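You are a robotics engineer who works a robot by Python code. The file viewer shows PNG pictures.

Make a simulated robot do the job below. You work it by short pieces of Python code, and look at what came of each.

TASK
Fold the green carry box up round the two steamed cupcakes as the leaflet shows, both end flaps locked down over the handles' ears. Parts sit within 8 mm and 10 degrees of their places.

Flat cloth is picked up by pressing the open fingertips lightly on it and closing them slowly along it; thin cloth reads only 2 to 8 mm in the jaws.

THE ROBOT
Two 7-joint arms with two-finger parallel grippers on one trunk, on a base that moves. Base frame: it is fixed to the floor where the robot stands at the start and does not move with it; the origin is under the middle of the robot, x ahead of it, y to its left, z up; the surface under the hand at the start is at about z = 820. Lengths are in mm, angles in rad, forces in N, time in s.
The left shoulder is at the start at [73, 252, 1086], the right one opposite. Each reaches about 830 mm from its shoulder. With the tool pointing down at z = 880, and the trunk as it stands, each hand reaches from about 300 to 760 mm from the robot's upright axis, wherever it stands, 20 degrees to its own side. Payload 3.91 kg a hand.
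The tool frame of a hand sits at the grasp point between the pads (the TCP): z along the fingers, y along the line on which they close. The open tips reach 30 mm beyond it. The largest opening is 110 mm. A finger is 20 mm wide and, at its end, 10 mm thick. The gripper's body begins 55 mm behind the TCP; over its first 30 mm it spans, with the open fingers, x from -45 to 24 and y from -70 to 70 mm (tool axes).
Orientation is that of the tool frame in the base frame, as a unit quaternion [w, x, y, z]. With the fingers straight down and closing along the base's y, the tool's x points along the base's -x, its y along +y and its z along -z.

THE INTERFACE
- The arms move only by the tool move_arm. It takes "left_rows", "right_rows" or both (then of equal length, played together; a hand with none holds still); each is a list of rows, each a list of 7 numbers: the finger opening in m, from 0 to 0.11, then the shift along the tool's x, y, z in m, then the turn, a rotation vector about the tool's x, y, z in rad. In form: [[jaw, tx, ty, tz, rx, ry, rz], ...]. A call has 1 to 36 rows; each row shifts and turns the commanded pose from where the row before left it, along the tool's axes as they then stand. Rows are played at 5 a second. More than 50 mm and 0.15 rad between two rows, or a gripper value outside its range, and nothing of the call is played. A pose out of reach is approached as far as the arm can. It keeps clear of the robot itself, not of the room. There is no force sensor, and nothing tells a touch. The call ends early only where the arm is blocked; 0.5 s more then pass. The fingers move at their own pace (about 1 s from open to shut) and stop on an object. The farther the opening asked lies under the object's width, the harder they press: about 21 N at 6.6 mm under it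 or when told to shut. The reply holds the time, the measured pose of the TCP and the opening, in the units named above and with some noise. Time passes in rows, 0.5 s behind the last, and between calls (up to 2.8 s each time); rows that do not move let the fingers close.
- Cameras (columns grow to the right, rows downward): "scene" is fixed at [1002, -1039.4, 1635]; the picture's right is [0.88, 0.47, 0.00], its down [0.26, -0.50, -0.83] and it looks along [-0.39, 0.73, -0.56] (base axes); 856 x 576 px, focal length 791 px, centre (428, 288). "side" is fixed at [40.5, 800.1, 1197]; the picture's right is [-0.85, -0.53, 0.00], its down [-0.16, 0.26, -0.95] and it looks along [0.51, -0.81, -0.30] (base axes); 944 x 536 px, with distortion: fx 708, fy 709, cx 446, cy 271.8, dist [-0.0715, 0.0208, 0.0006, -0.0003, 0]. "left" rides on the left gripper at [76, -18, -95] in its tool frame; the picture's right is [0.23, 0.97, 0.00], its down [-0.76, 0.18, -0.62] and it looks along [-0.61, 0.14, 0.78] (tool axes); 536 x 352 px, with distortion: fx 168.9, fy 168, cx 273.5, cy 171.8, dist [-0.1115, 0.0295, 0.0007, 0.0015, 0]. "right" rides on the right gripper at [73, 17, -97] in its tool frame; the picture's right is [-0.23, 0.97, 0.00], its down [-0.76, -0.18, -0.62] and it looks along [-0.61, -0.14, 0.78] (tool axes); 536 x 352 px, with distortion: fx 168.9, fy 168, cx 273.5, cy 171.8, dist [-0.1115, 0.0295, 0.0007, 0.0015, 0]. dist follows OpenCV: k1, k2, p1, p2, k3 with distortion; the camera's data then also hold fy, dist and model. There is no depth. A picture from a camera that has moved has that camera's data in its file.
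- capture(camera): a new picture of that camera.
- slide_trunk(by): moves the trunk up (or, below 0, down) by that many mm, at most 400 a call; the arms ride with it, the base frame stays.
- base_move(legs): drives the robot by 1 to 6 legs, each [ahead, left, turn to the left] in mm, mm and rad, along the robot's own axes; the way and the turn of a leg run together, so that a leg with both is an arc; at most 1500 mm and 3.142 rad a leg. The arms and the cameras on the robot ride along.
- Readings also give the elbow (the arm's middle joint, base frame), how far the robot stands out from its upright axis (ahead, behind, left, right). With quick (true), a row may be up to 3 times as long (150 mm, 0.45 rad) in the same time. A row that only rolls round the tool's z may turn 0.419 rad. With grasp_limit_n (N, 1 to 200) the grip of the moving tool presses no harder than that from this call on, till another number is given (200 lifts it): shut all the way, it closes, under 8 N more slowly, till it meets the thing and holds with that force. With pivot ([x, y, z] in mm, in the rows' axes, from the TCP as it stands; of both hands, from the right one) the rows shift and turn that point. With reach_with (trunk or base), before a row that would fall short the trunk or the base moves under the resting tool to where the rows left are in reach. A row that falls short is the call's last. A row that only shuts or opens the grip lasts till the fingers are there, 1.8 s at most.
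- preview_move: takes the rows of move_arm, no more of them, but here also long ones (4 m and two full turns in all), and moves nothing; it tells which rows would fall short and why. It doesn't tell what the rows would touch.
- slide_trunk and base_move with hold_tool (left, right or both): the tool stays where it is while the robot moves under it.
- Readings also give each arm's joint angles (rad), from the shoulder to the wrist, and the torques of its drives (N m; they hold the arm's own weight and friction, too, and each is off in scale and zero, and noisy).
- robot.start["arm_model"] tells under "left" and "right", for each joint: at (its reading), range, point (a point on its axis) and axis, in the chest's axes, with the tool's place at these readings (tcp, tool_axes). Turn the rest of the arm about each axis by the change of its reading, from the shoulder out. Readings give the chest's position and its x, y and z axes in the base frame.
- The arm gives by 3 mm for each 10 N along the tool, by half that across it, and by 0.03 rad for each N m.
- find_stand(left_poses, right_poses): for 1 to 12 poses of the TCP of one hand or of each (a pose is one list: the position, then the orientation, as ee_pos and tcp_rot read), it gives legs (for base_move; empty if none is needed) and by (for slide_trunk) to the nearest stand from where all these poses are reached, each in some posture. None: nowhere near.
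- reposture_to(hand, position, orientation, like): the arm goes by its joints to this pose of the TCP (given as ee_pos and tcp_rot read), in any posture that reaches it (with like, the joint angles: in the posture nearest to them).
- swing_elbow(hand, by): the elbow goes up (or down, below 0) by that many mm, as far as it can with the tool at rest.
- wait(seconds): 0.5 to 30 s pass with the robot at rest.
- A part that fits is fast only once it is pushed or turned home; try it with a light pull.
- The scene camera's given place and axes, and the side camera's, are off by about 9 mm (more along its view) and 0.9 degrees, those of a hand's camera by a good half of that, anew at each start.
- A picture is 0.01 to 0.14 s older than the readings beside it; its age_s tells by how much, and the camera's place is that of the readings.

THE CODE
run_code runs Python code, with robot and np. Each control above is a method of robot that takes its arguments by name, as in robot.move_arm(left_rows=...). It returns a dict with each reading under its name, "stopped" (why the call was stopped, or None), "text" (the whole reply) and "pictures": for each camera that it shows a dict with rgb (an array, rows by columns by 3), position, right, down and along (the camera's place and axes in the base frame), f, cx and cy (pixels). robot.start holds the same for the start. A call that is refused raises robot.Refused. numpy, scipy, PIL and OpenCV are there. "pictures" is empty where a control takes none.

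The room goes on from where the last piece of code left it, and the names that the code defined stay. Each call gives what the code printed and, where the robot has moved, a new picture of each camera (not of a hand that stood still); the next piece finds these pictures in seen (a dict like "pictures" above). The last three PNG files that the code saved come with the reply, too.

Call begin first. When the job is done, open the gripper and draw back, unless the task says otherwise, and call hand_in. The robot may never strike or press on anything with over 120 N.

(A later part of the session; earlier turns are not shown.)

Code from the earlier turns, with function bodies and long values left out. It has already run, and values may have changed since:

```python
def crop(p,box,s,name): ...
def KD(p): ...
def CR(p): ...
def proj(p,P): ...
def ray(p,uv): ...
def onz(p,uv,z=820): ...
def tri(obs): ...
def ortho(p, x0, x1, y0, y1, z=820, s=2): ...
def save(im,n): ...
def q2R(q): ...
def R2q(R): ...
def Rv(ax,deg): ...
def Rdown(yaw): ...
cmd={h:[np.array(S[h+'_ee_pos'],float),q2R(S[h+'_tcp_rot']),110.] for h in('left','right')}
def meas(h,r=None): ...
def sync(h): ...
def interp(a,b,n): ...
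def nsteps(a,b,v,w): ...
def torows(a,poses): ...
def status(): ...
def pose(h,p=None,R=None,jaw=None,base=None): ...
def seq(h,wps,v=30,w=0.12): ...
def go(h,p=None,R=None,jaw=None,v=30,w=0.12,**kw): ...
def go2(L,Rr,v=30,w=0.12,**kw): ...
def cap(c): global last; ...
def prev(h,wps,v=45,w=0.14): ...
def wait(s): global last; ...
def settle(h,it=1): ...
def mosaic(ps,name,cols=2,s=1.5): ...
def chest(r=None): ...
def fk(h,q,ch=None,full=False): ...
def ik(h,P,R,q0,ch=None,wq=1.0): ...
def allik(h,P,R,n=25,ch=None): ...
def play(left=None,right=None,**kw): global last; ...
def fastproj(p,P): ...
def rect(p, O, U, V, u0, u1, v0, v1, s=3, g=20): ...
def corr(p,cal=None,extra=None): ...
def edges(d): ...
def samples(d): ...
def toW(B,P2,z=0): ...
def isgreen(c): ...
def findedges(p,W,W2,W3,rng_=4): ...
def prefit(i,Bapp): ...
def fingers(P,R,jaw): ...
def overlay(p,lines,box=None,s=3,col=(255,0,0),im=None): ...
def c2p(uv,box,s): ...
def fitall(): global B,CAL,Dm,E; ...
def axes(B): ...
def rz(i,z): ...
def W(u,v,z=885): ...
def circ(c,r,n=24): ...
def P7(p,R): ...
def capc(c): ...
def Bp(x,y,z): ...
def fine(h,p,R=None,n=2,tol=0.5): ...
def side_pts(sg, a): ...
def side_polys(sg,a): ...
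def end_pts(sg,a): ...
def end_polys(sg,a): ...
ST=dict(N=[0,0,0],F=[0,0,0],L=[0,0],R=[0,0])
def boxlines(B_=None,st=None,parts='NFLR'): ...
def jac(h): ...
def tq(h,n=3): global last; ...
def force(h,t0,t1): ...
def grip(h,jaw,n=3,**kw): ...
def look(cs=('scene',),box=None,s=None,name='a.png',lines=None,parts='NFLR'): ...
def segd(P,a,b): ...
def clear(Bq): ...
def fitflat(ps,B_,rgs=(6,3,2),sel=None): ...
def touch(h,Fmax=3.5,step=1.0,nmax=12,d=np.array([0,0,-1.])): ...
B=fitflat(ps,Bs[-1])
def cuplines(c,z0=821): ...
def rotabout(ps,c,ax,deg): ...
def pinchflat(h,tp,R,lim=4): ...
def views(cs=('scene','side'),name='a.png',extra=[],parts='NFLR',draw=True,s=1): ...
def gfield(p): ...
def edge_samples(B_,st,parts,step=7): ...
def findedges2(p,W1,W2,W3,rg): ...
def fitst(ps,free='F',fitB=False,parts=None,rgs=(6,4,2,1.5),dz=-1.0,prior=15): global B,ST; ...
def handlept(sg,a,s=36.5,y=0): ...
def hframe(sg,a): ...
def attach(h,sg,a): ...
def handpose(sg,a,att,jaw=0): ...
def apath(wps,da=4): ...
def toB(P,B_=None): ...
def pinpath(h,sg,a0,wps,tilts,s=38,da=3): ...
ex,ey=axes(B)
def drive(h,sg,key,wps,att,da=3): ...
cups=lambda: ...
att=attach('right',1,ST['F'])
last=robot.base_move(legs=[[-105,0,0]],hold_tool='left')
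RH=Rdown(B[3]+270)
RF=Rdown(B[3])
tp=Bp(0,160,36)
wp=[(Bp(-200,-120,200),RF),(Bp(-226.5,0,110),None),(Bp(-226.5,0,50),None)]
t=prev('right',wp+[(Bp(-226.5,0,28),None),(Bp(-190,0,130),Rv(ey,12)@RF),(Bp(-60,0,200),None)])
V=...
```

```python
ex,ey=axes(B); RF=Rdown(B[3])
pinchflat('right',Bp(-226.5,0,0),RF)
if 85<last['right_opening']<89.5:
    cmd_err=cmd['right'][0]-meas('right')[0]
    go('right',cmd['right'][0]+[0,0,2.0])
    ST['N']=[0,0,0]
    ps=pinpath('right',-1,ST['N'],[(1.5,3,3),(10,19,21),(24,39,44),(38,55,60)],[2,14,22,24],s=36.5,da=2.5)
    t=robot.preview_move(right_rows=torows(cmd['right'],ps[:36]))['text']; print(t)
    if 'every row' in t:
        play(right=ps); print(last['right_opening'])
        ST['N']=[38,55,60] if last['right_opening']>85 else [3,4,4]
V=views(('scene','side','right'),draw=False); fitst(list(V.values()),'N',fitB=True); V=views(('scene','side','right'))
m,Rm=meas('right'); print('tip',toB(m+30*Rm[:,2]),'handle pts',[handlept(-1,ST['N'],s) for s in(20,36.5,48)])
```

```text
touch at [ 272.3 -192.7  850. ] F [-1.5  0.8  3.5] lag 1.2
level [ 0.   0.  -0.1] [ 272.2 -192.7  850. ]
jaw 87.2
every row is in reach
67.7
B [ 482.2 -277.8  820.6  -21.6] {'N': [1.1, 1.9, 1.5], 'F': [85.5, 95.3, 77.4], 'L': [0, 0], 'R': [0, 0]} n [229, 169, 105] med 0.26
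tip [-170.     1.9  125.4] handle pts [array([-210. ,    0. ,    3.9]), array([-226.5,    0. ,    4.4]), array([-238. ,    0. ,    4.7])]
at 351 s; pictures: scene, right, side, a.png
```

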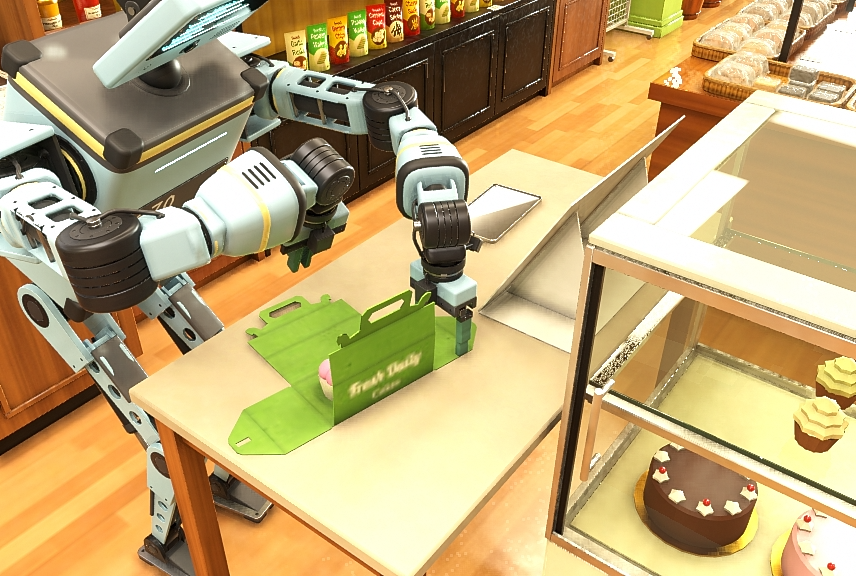

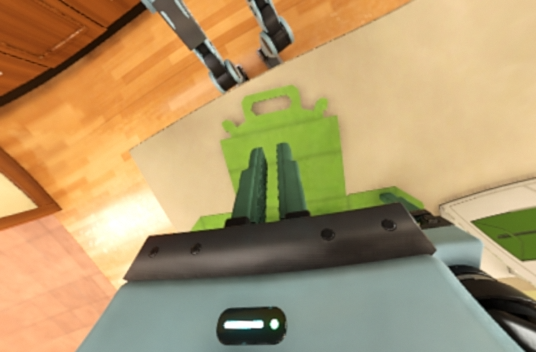

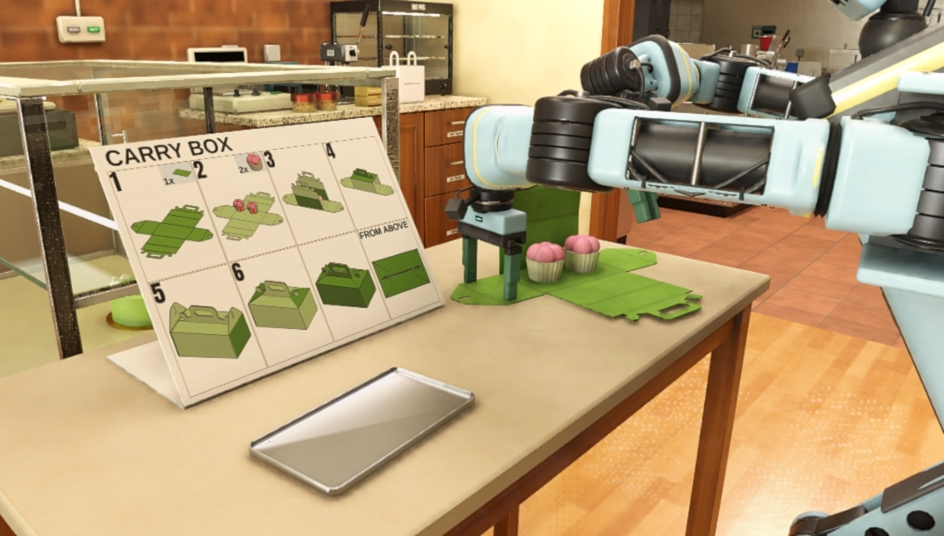

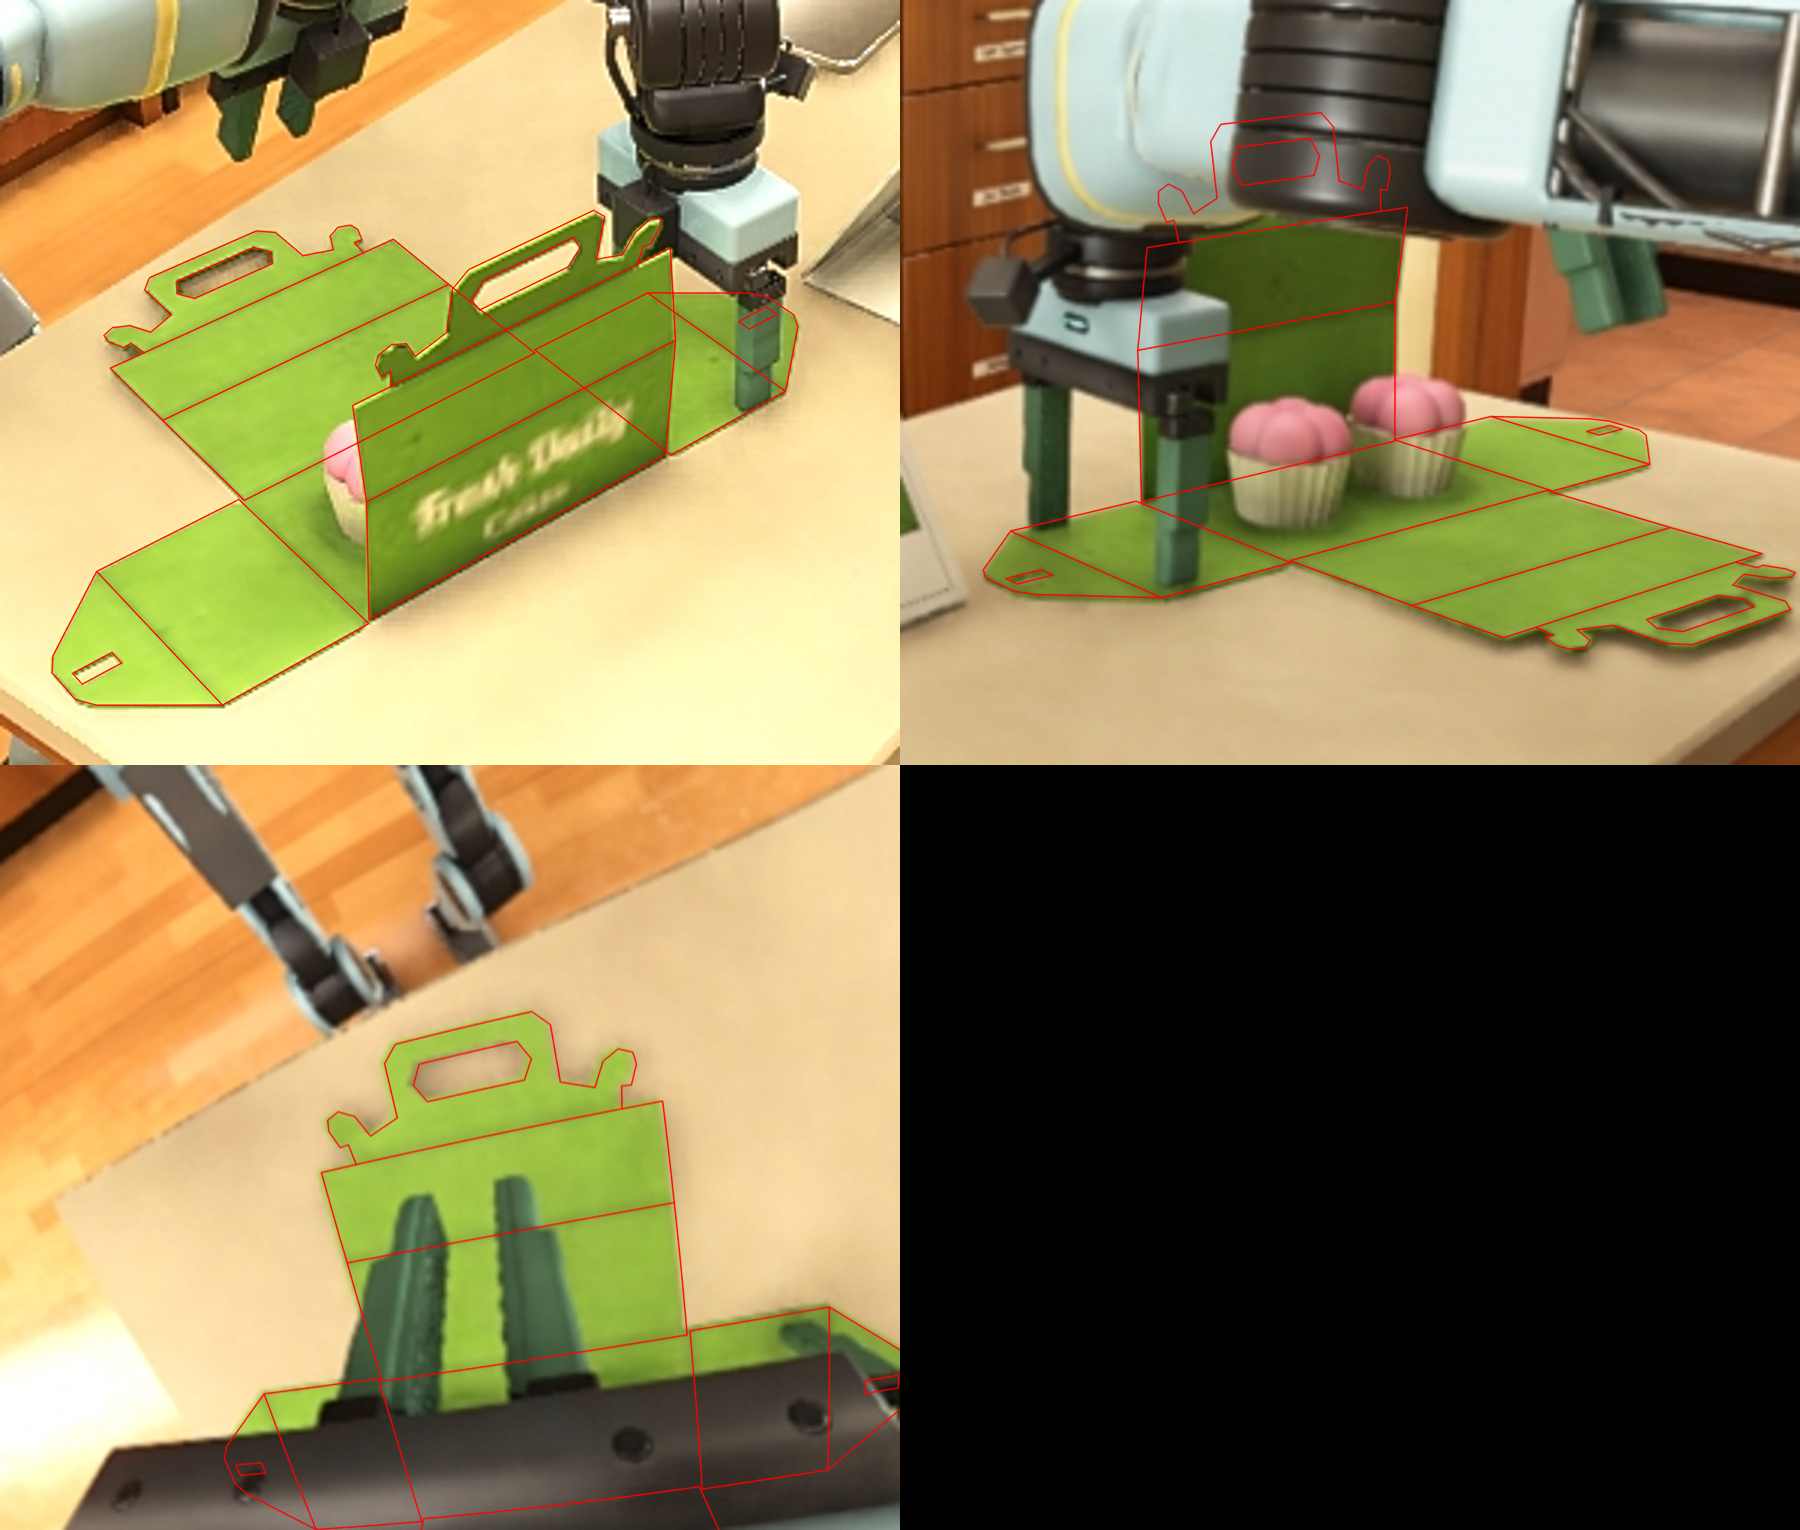

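```python
go('right',Bp(-226.5,0,110),RF,98,v=25,grasp_limit_n=200)
tp=Bp(-226.5,0,45); go('right',tp,v=15); fine('right',tp,RF,n=1)
pinchflat('right',Bp(-226.5,0,0),RF,10)
if 85<last['right_opening']<89.5:
    go('right',cmd['right'][0]+[0,0,2.0])
    ps=pinpath('right',-1,ST['N'],[(10,19,21),(24,39,44),(60,77,84)],[10,22,28],s=36.5,da=3)
    t=robot.preview_move(right_rows=torows(cmd['right'],ps[:36]))['text']; print(t)
    if 'every row' in t:
        play(right=ps); print(last['right_opening'])
        ST['N']=[60,77,84] if last['right_opening']>85 else [15,20,20]
V=views(('scene','side','right'),draw=False); fitst(list(V.values()),'N',fitB=True,rgs=(12,8,5,3,2)); V=views(('scene','right'))
m,Rm=meas('right'); print('tip',toB(m+30*Rm[:,2]),'handle pts',[handlept(-1,ST['N'],s) for s in(20,36.5,48)])
```

```text
touch at [ 271.1 -195.2  851.1] F [ 0.8 -0.5  3.6] lag 2.1
level [-0.  -0.2 -0.2] [ 271.1 -195.2  851.1]
jaw 87.3
every row is in reach
87.2
B [ 481.1 -277.5  820.6  -21.4] {'N': [72.6, 61.6, 85.5], 'F': [85.5, 95.3, 77.4], 'L': [0, 0], 'R': [0, 0]} n [188, 137, 44] med 0.26
tip [-111.5    1.   157.1] handle pts [array([-107. ,    0. ,  144.3]), array([-108.2,    0. ,  160.8]), array([-109.1,    0. ,  172.2])]
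at 375 s; pictures: scene, right, side, a.png
```

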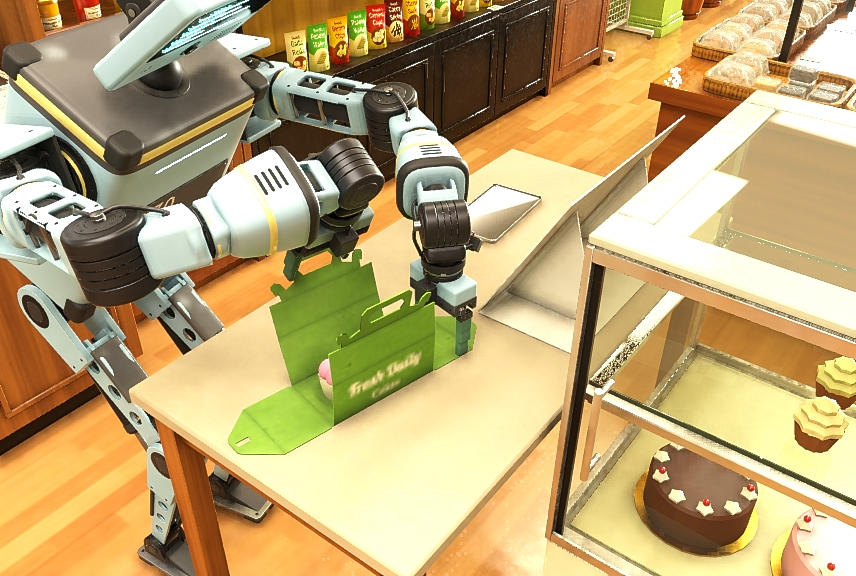

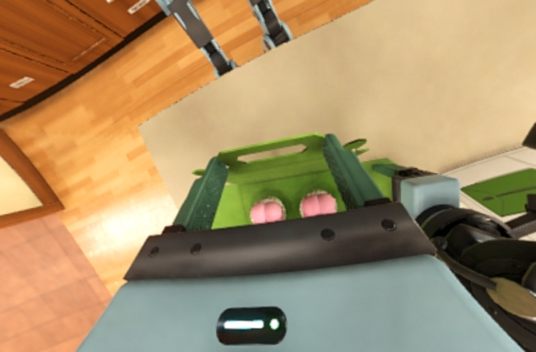

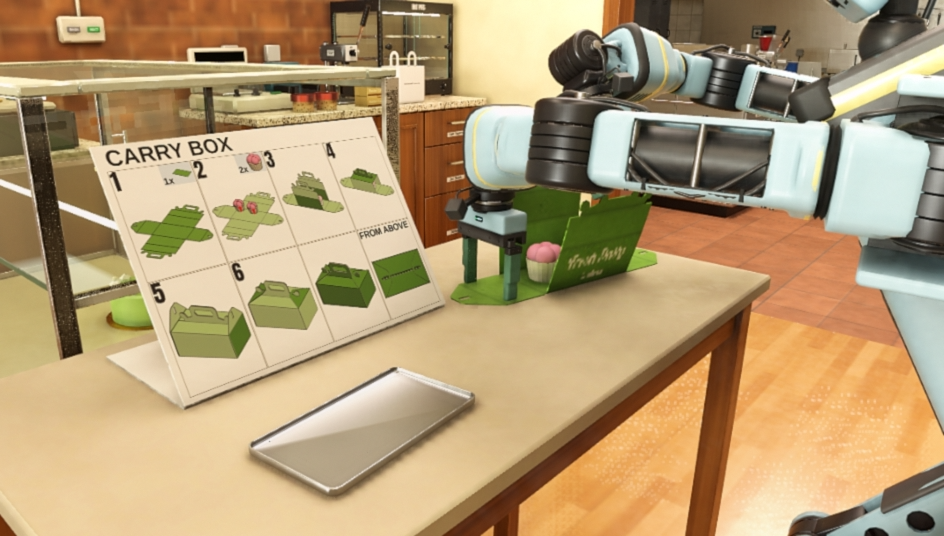

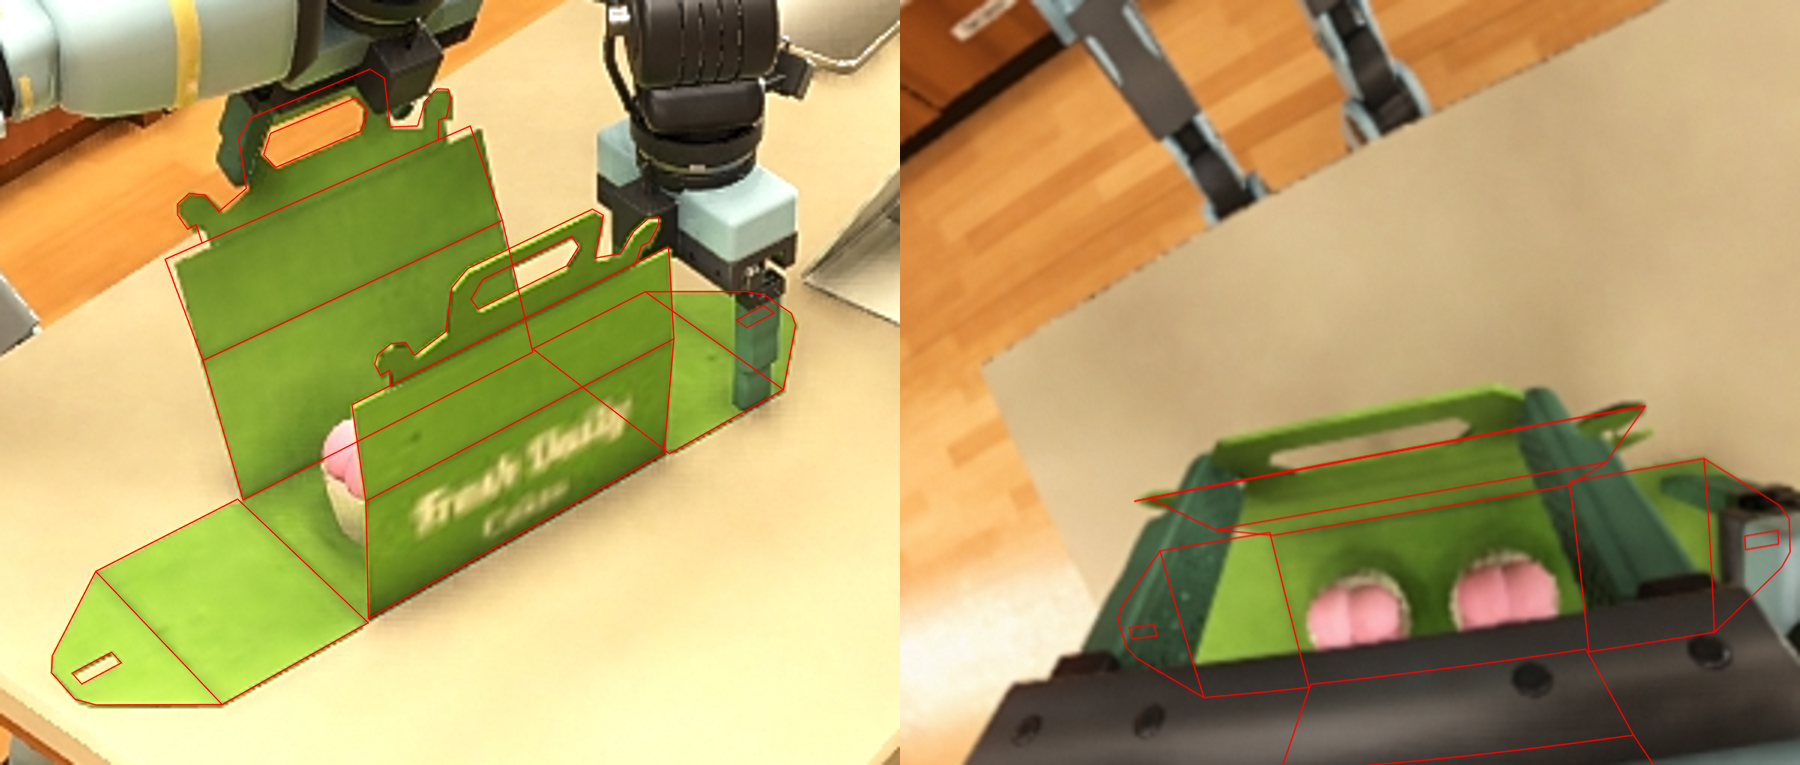

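```python
ST['N']=[70,72,63]; fitst(list(V.values()),'N',fitB=True,rgs=(4,3,2))
ps=pinpath('right',-1,ST['N'],[(88,98,92)],[0],s=36.5,da=3)
t=robot.preview_move(right_rows=torows(cmd['right'],ps[:36]))['text']; print(t)
if 'every row' in t:
    play(right=ps); print(last['right_opening']); ST['N']=[88,98,92]; wait(1.0)
    V=views(('scene','side','right'),draw=False); fitst(list(V.values()),'N',rgs=(5,3,2))
    if last['right_opening']>85:
        play(right=pinpath('right',-1,ST['N'],[(62,67,62)],[0],s=36.5,da=3))
    grip('right',105,3,grasp_limit_n=200); wait(0.5)
    m,Rm=meas('right'); go('right',cmd['right'][0]+[0,0,60],Rdown(B[3]),v=12,w=0.08); wait(0.5)
    ST['N']=[57,62,58]
    V=views(('scene','side','right'),draw=False); fitst(list(V.values()),'N',fitB=True,rgs=(8,5,3,2)); V=views(('scene','side','right'))
```

```text
B [ 481.3 -277.4  820.6  -21.4] {'N': [70.4, 75.4, 63.4], 'F': [85.5, 95.3, 77.4], 'L': [0, 0], 'R': [0, 0]} n [202, 64] med 0.26
every row is in reach
87.3
B [ 481.3 -277.4  820.6  -21.4] {'N': [92.4, 92.8, 93.0], 'F': [85.5, 95.3, 77.4], 'L': [0, 0], 'R': [0, 0]} n [59, 51, 34] med 0.45
B [ 480.7 -277.5  820.6  -21.4] {'N': [58.4, 58.4, 60.1], 'F': [85.5, 95.3, 77.4], 'L': [0, 0], 'R': [0, 0]} n [224, 175, 176] med 0.32
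at 385 s; pictures: scene, right, side, a.png
```

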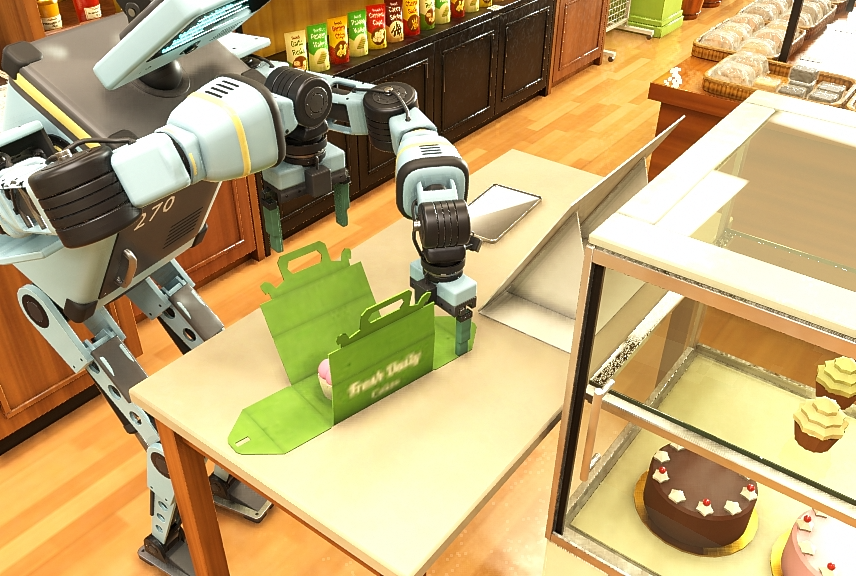

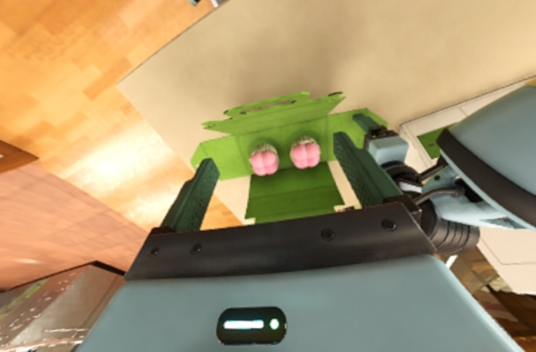

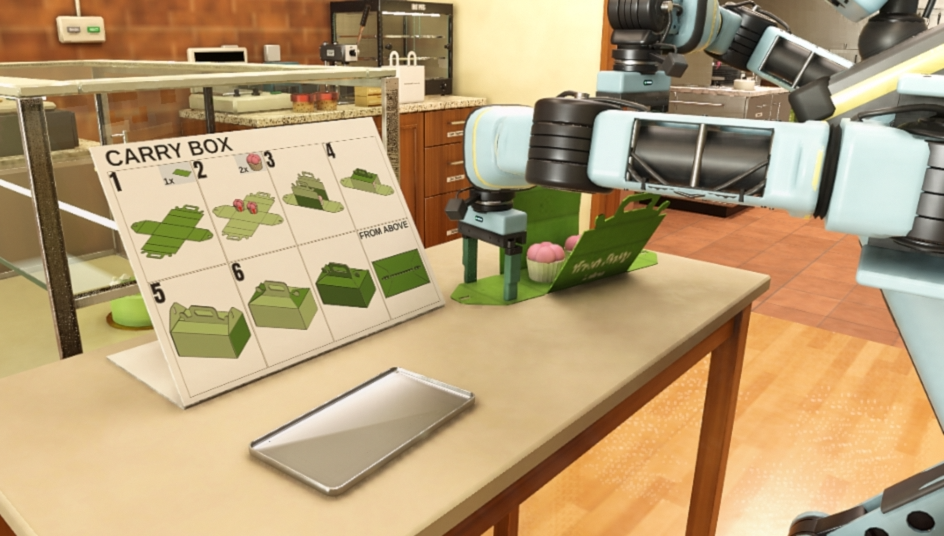

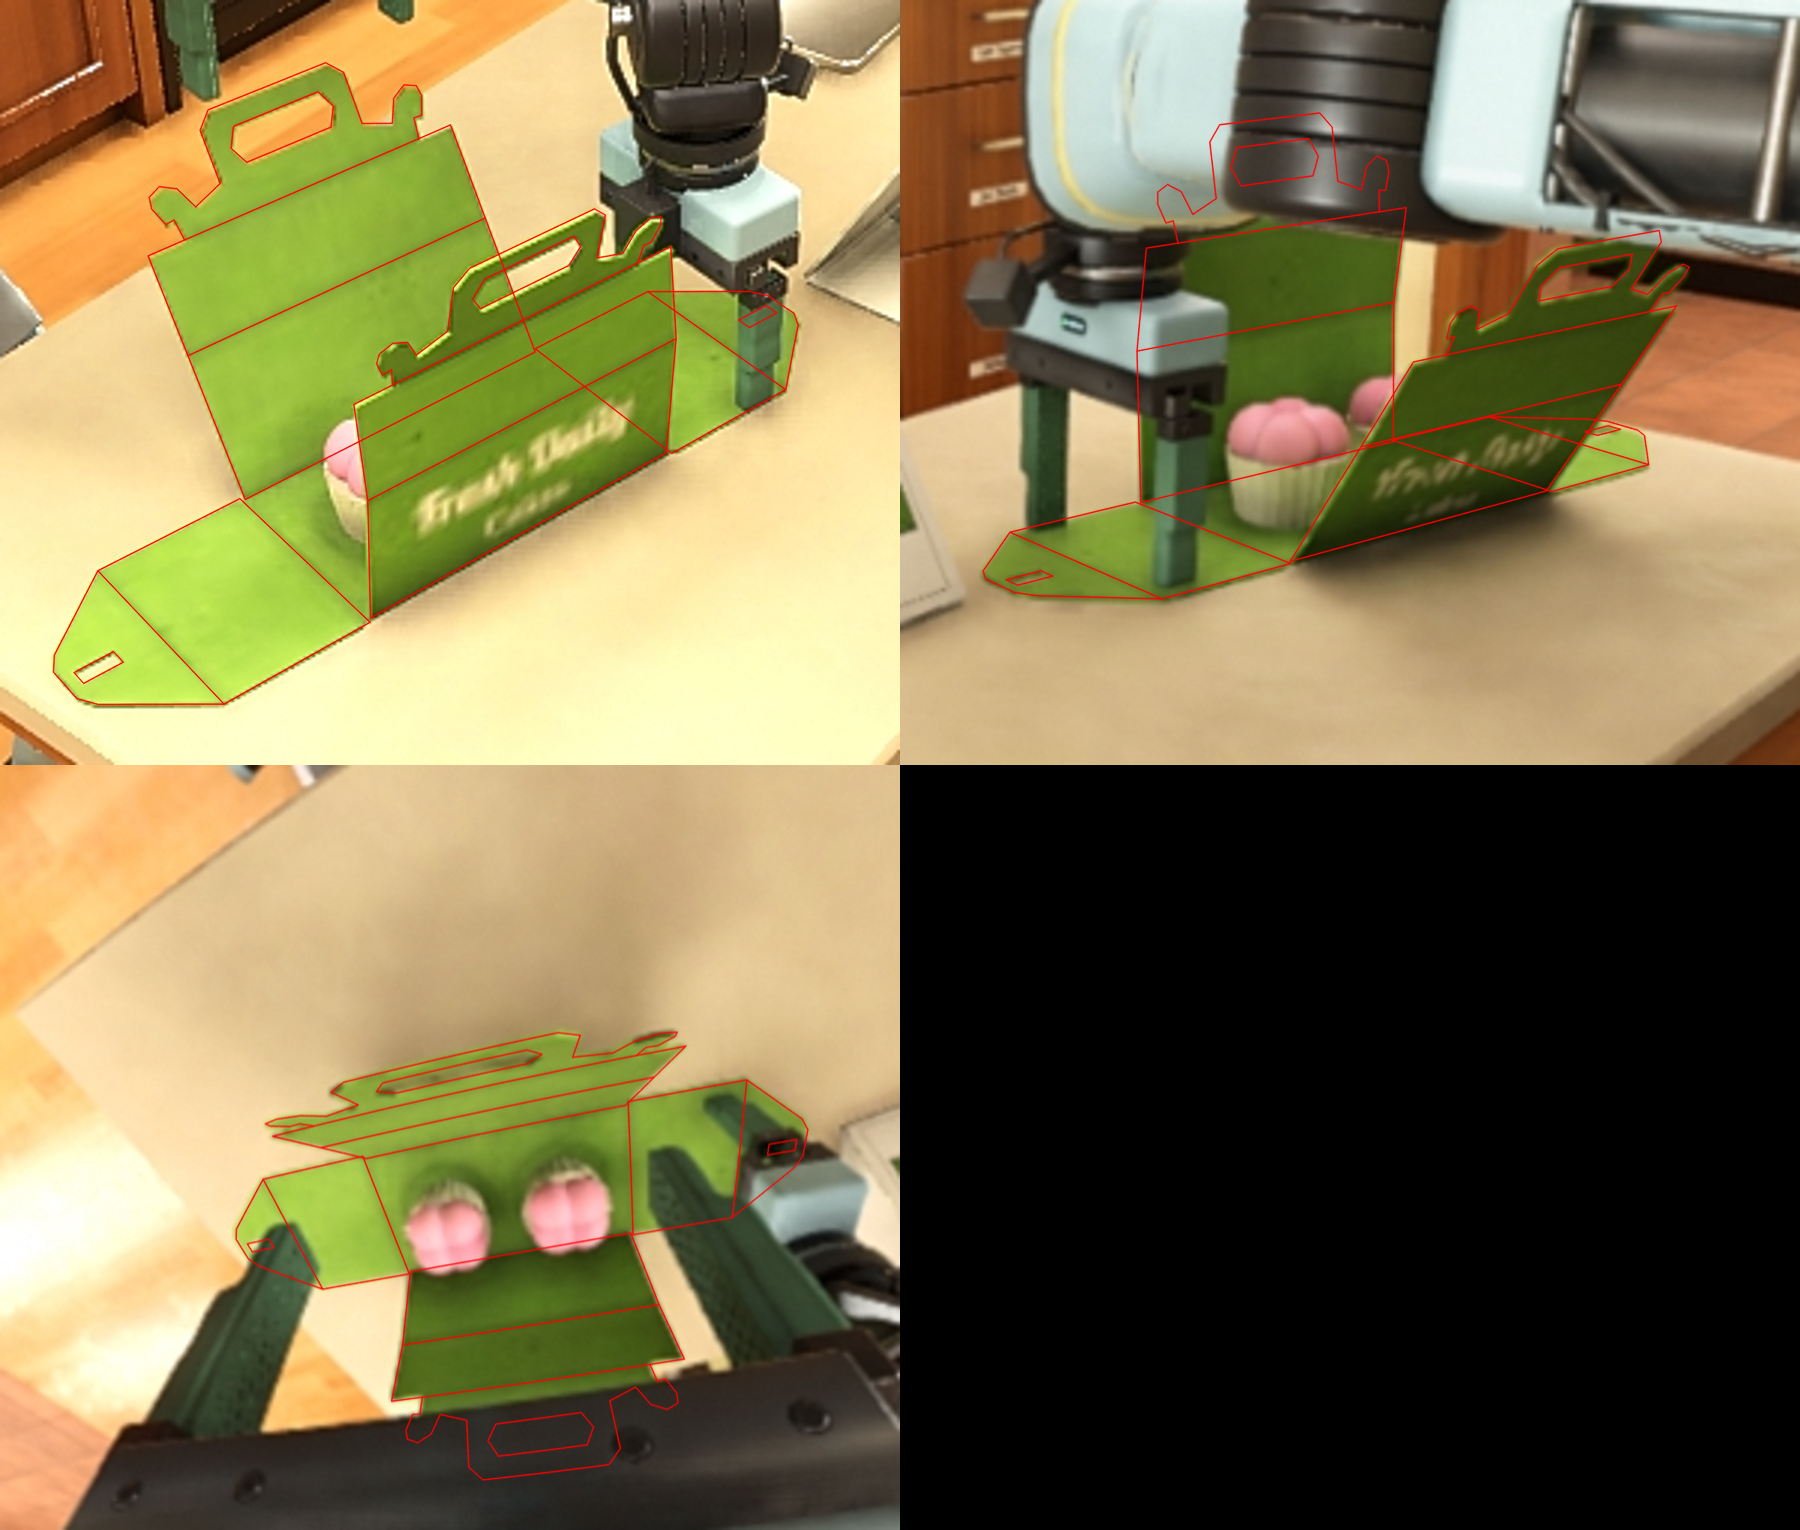

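```python
ex,ey=axes(B); RG=Rdown(B[3]-90)
aT=(70,84,90); hp=handlept(-1,aT,12); top=handlept(-1,ST['N'],56.7); print(hp,top)
go('right',Bp(-125,-5,245),RG,100,v=25,w=0.12)
tp=Bp(-122,-5,165); go('right',tp,v=15); fine('right',tp,RG,n=1)
tp=Bp(hp[0]-0.6,-5,hp[2]+30); go('right',tp,v=6); print(fine('right',tp,RG))
for j in(80,60,40,20,8): grip('right',j,2,grasp_limit_n=8)
grip('right',0,3); print(last['right_opening'])
ST['N']=list(aT)
V=views(('scene','side','right'),draw=False); fitst(list(V.values()),'N',fitB=True,rgs=(4,3,2))
m,Rm=meas('right'); print('tip',toB(m+30*Rm[:,2]),'handle pts',[handlept(-1,ST['N'],s) for s in(0,12)])
V=views(('scene','side'))
```

```text
[-88.6   0.  141.5] [-154.3    0.   163.8]
[ 0.6  1.4 -0.7]
1.9
B [ 480.6 -277.4  820.6  -21.5] {'N': [73.0, 80.0, 90.6], 'F': [85.5, 95.3, 77.4], 'L': [0, 0], 'R': [0, 0]} n [211, 131, 136] med 0.32
tip [-88.2  -5.1 142.4] handle pts [array([-88.4,   0. , 130.3]), array([-88.2,   0. , 142.3])]
at 404 s; pictures: scene, right, side, a.png
```

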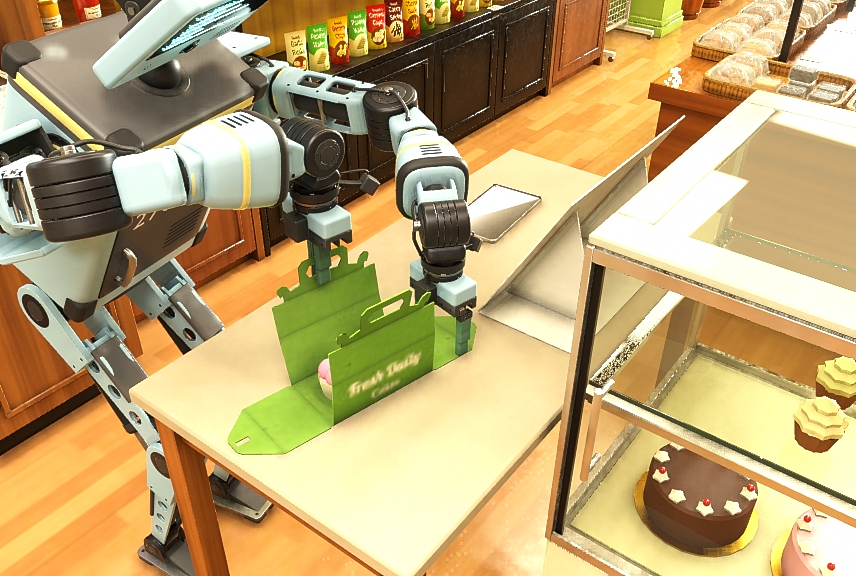

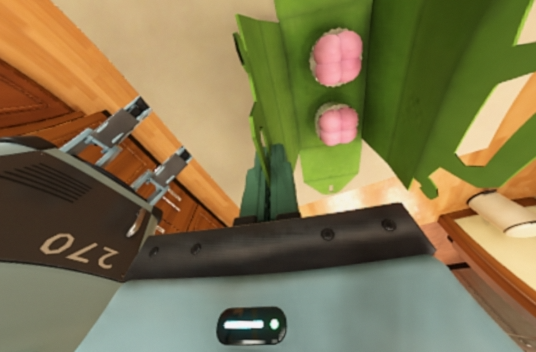

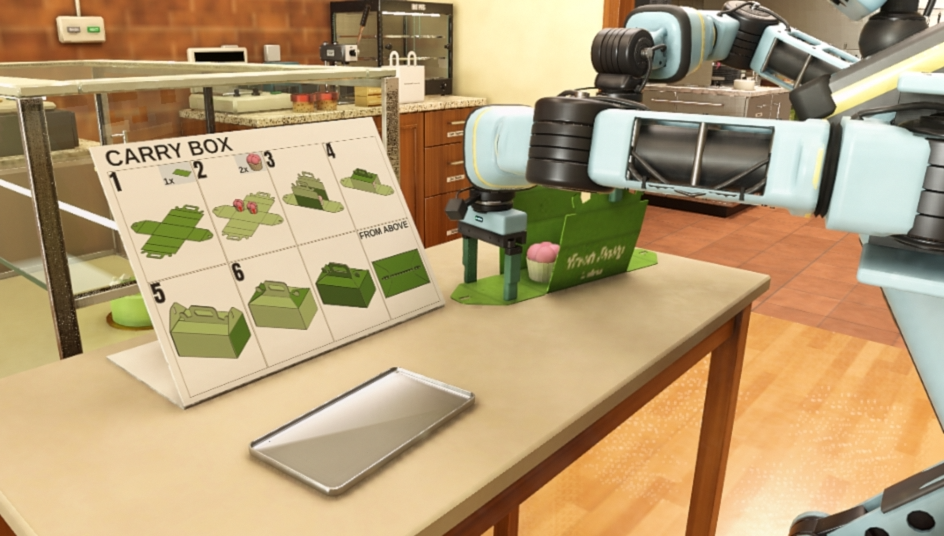

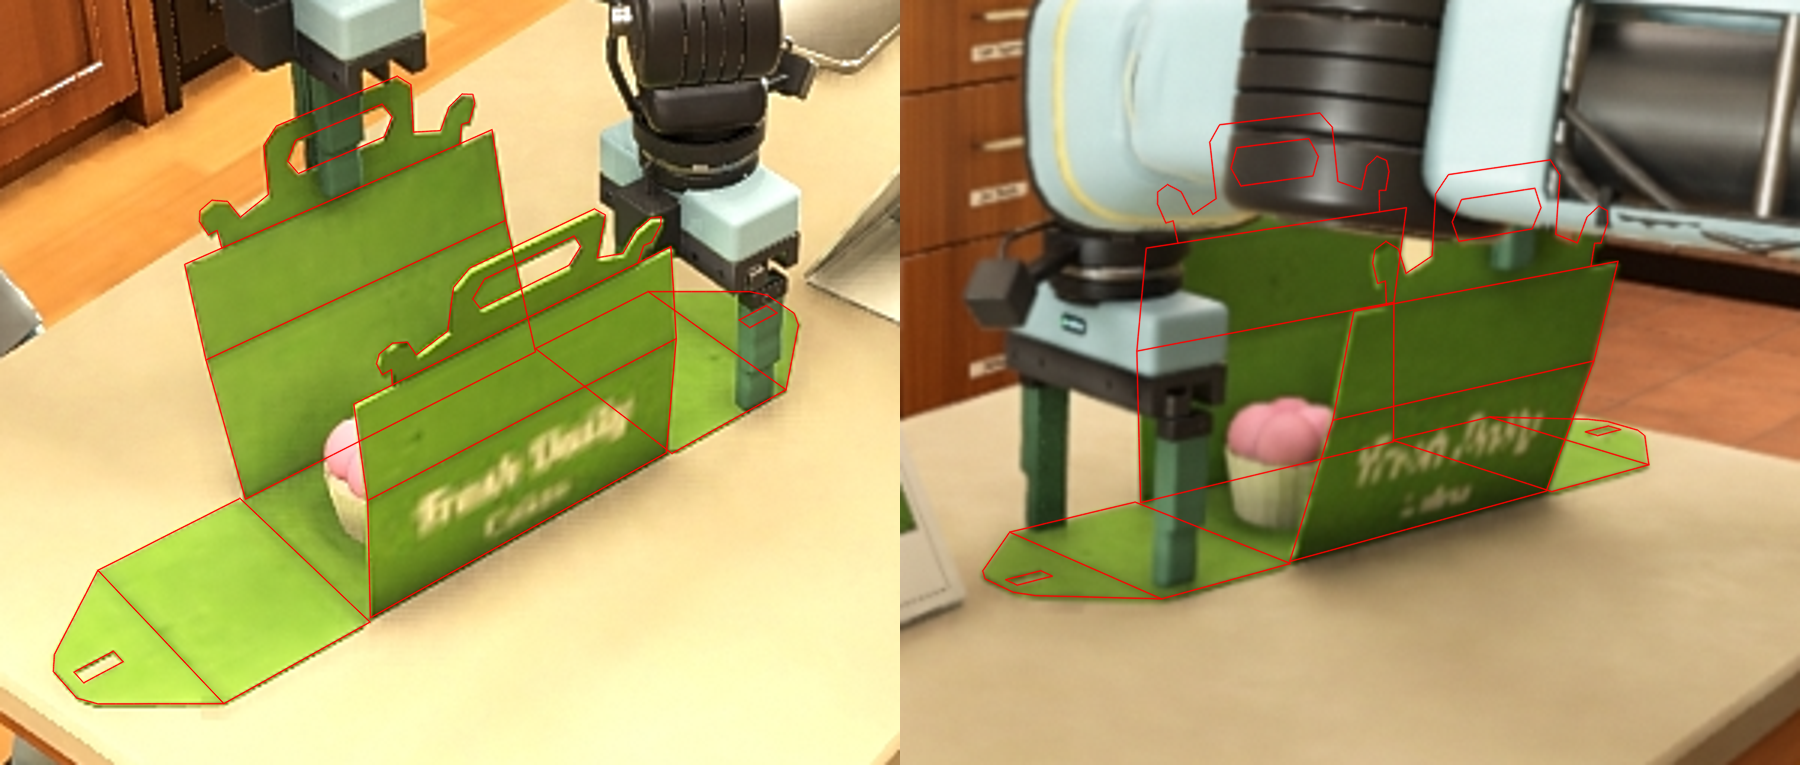

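```python
ST['N'][2]=90; att=attach('right',-1,ST['N'])
drive('right',-1,'N',[(70,102,90),(108,140,90)],att); wait(0.5)
V=views(('scene','side','right'),draw=False); fitst(list(V.values()),'N',rgs=(4,3,2))
ST['N'][2]=90; att=attach('right',-1,ST['N'])
if ST['N'][0]<114: drive('right',-1,'N',[(115,143,90)],att)
wait(2.0)
V=views(('scene','side','right'),draw=False); fitst(list(V.values()),'NF',fitB=True,rgs=(3,2))
V=views(('scene','side'))
```

```text
jaw 1.9 err [0.5 0.7 4.3]
B [ 480.6 -277.4  820.6  -21.5] {'N': [120.2, 121.5, 89.9], 'F': [85.5, 95.3, 77.4], 'L': [0, 0], 'R': [0, 0]} n [57, 55, 19] med 0.36
B [ 480.1 -277.1  820.6  -21.5] {'N': [120.9, 121.1, 89.7], 'F': [86.5, 93.4, 77.5], 'L': [0, 0], 'R': [0, 0]} n [176, 137, 123] med 0.3
at 412 s; pictures: scene, right, side, a.png
```

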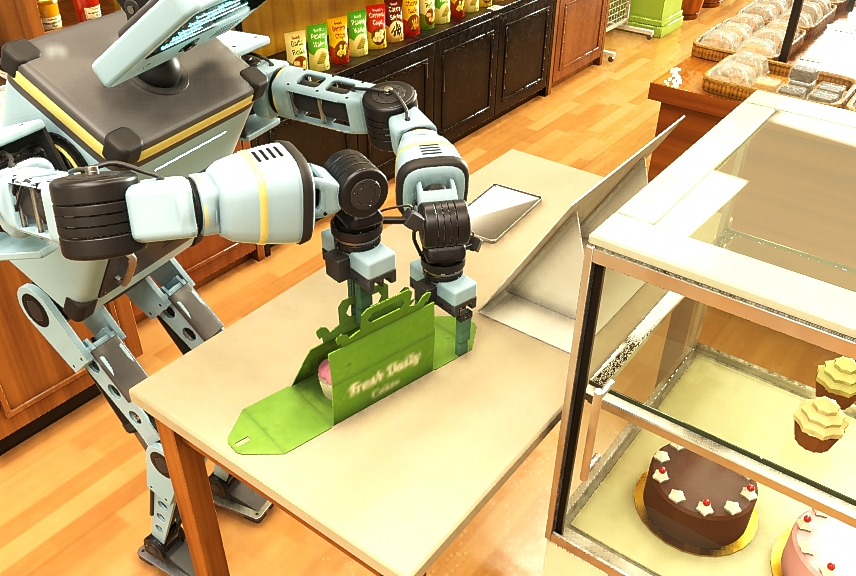

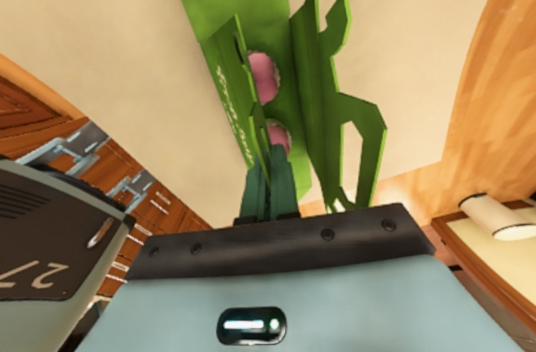

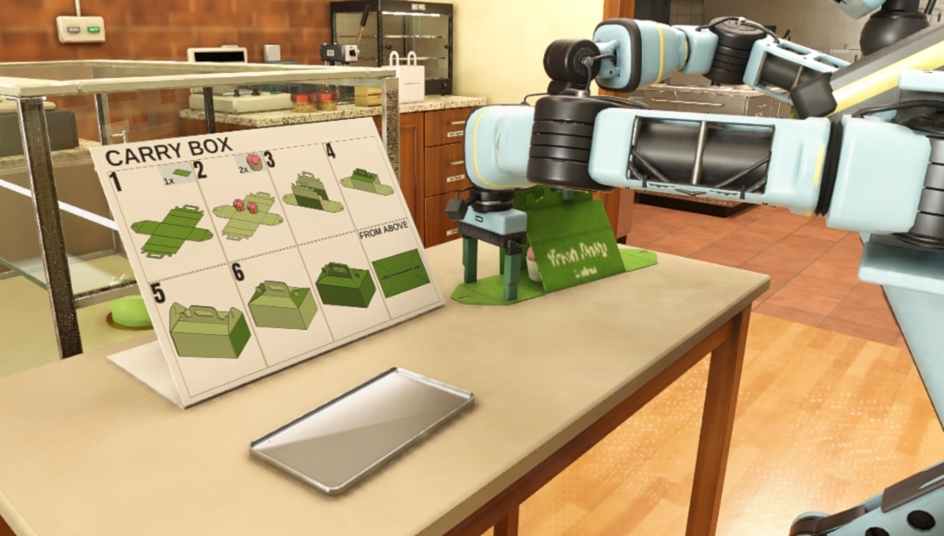

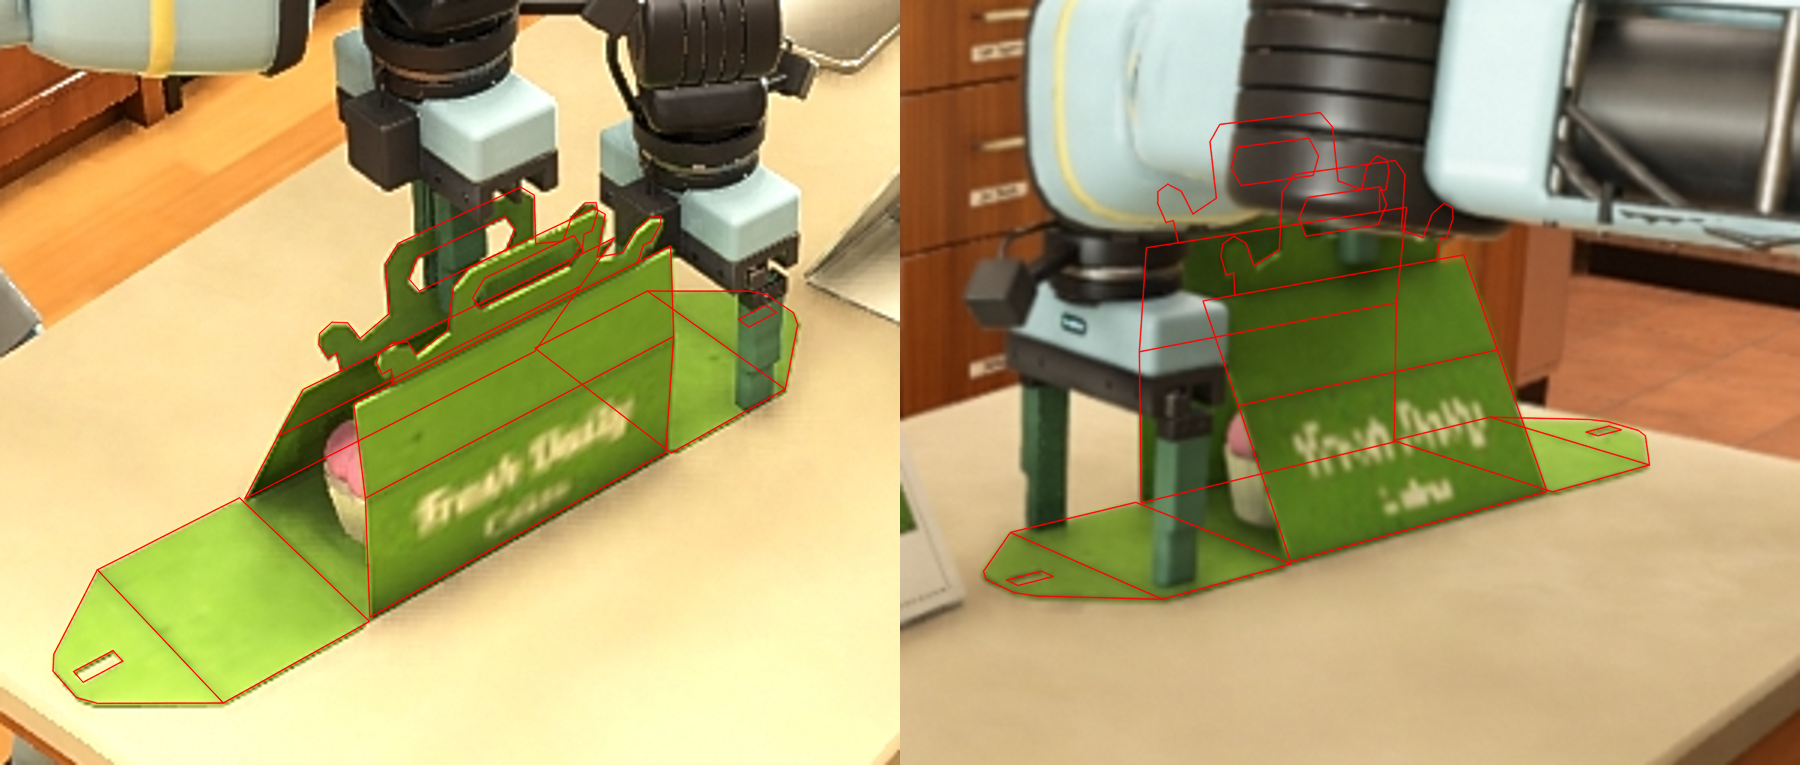

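```python
m,Rm=meas('right'); print('tip',toB(m+30*Rm[:,2]),'handle pts',[handlept(-1,ST['N'],s) for s in(0,12)])
ST['N']=[120.9,121.1,90]; att=attach('right',-1,ST['N'])
drive('right',-1,'N',[(78,80,90)],att); wait(0.5)
V=views(('scene','side','right'),draw=False); fitst(list(V.values()),'N',fitB=True,rgs=(5,3,2))
m,Rm=meas('right'); print('tip',toB(m+30*Rm[:,2]),'handle pts',[handlept(-1,ST['N'],s) for s in(0,12)])
V=views(('scene','right'),extra=cups())
```

```text
tip [ 12.6  -4.8 127.1] handle pts [array([ 13.8,   0. , 115.4]), array([ 13.7,   0. , 127.4])]
jaw 1.9 err [-0.1 -0.   1.4]
B [ 480.5 -277.8  820.6  -21.5] {'N': [74.7, 82.3, 91.2], 'F': [86.5, 93.4, 77.5], 'L': [0, 0], 'R': [0, 0]} n [211, 131, 121] med 0.37
tip [-83.8  -5.3 141.1] handle pts [array([-84. ,   0. , 131.3]), array([-83.7,   0. , 143.3])]
at 415 s; pictures: scene, right, side, a.png
```

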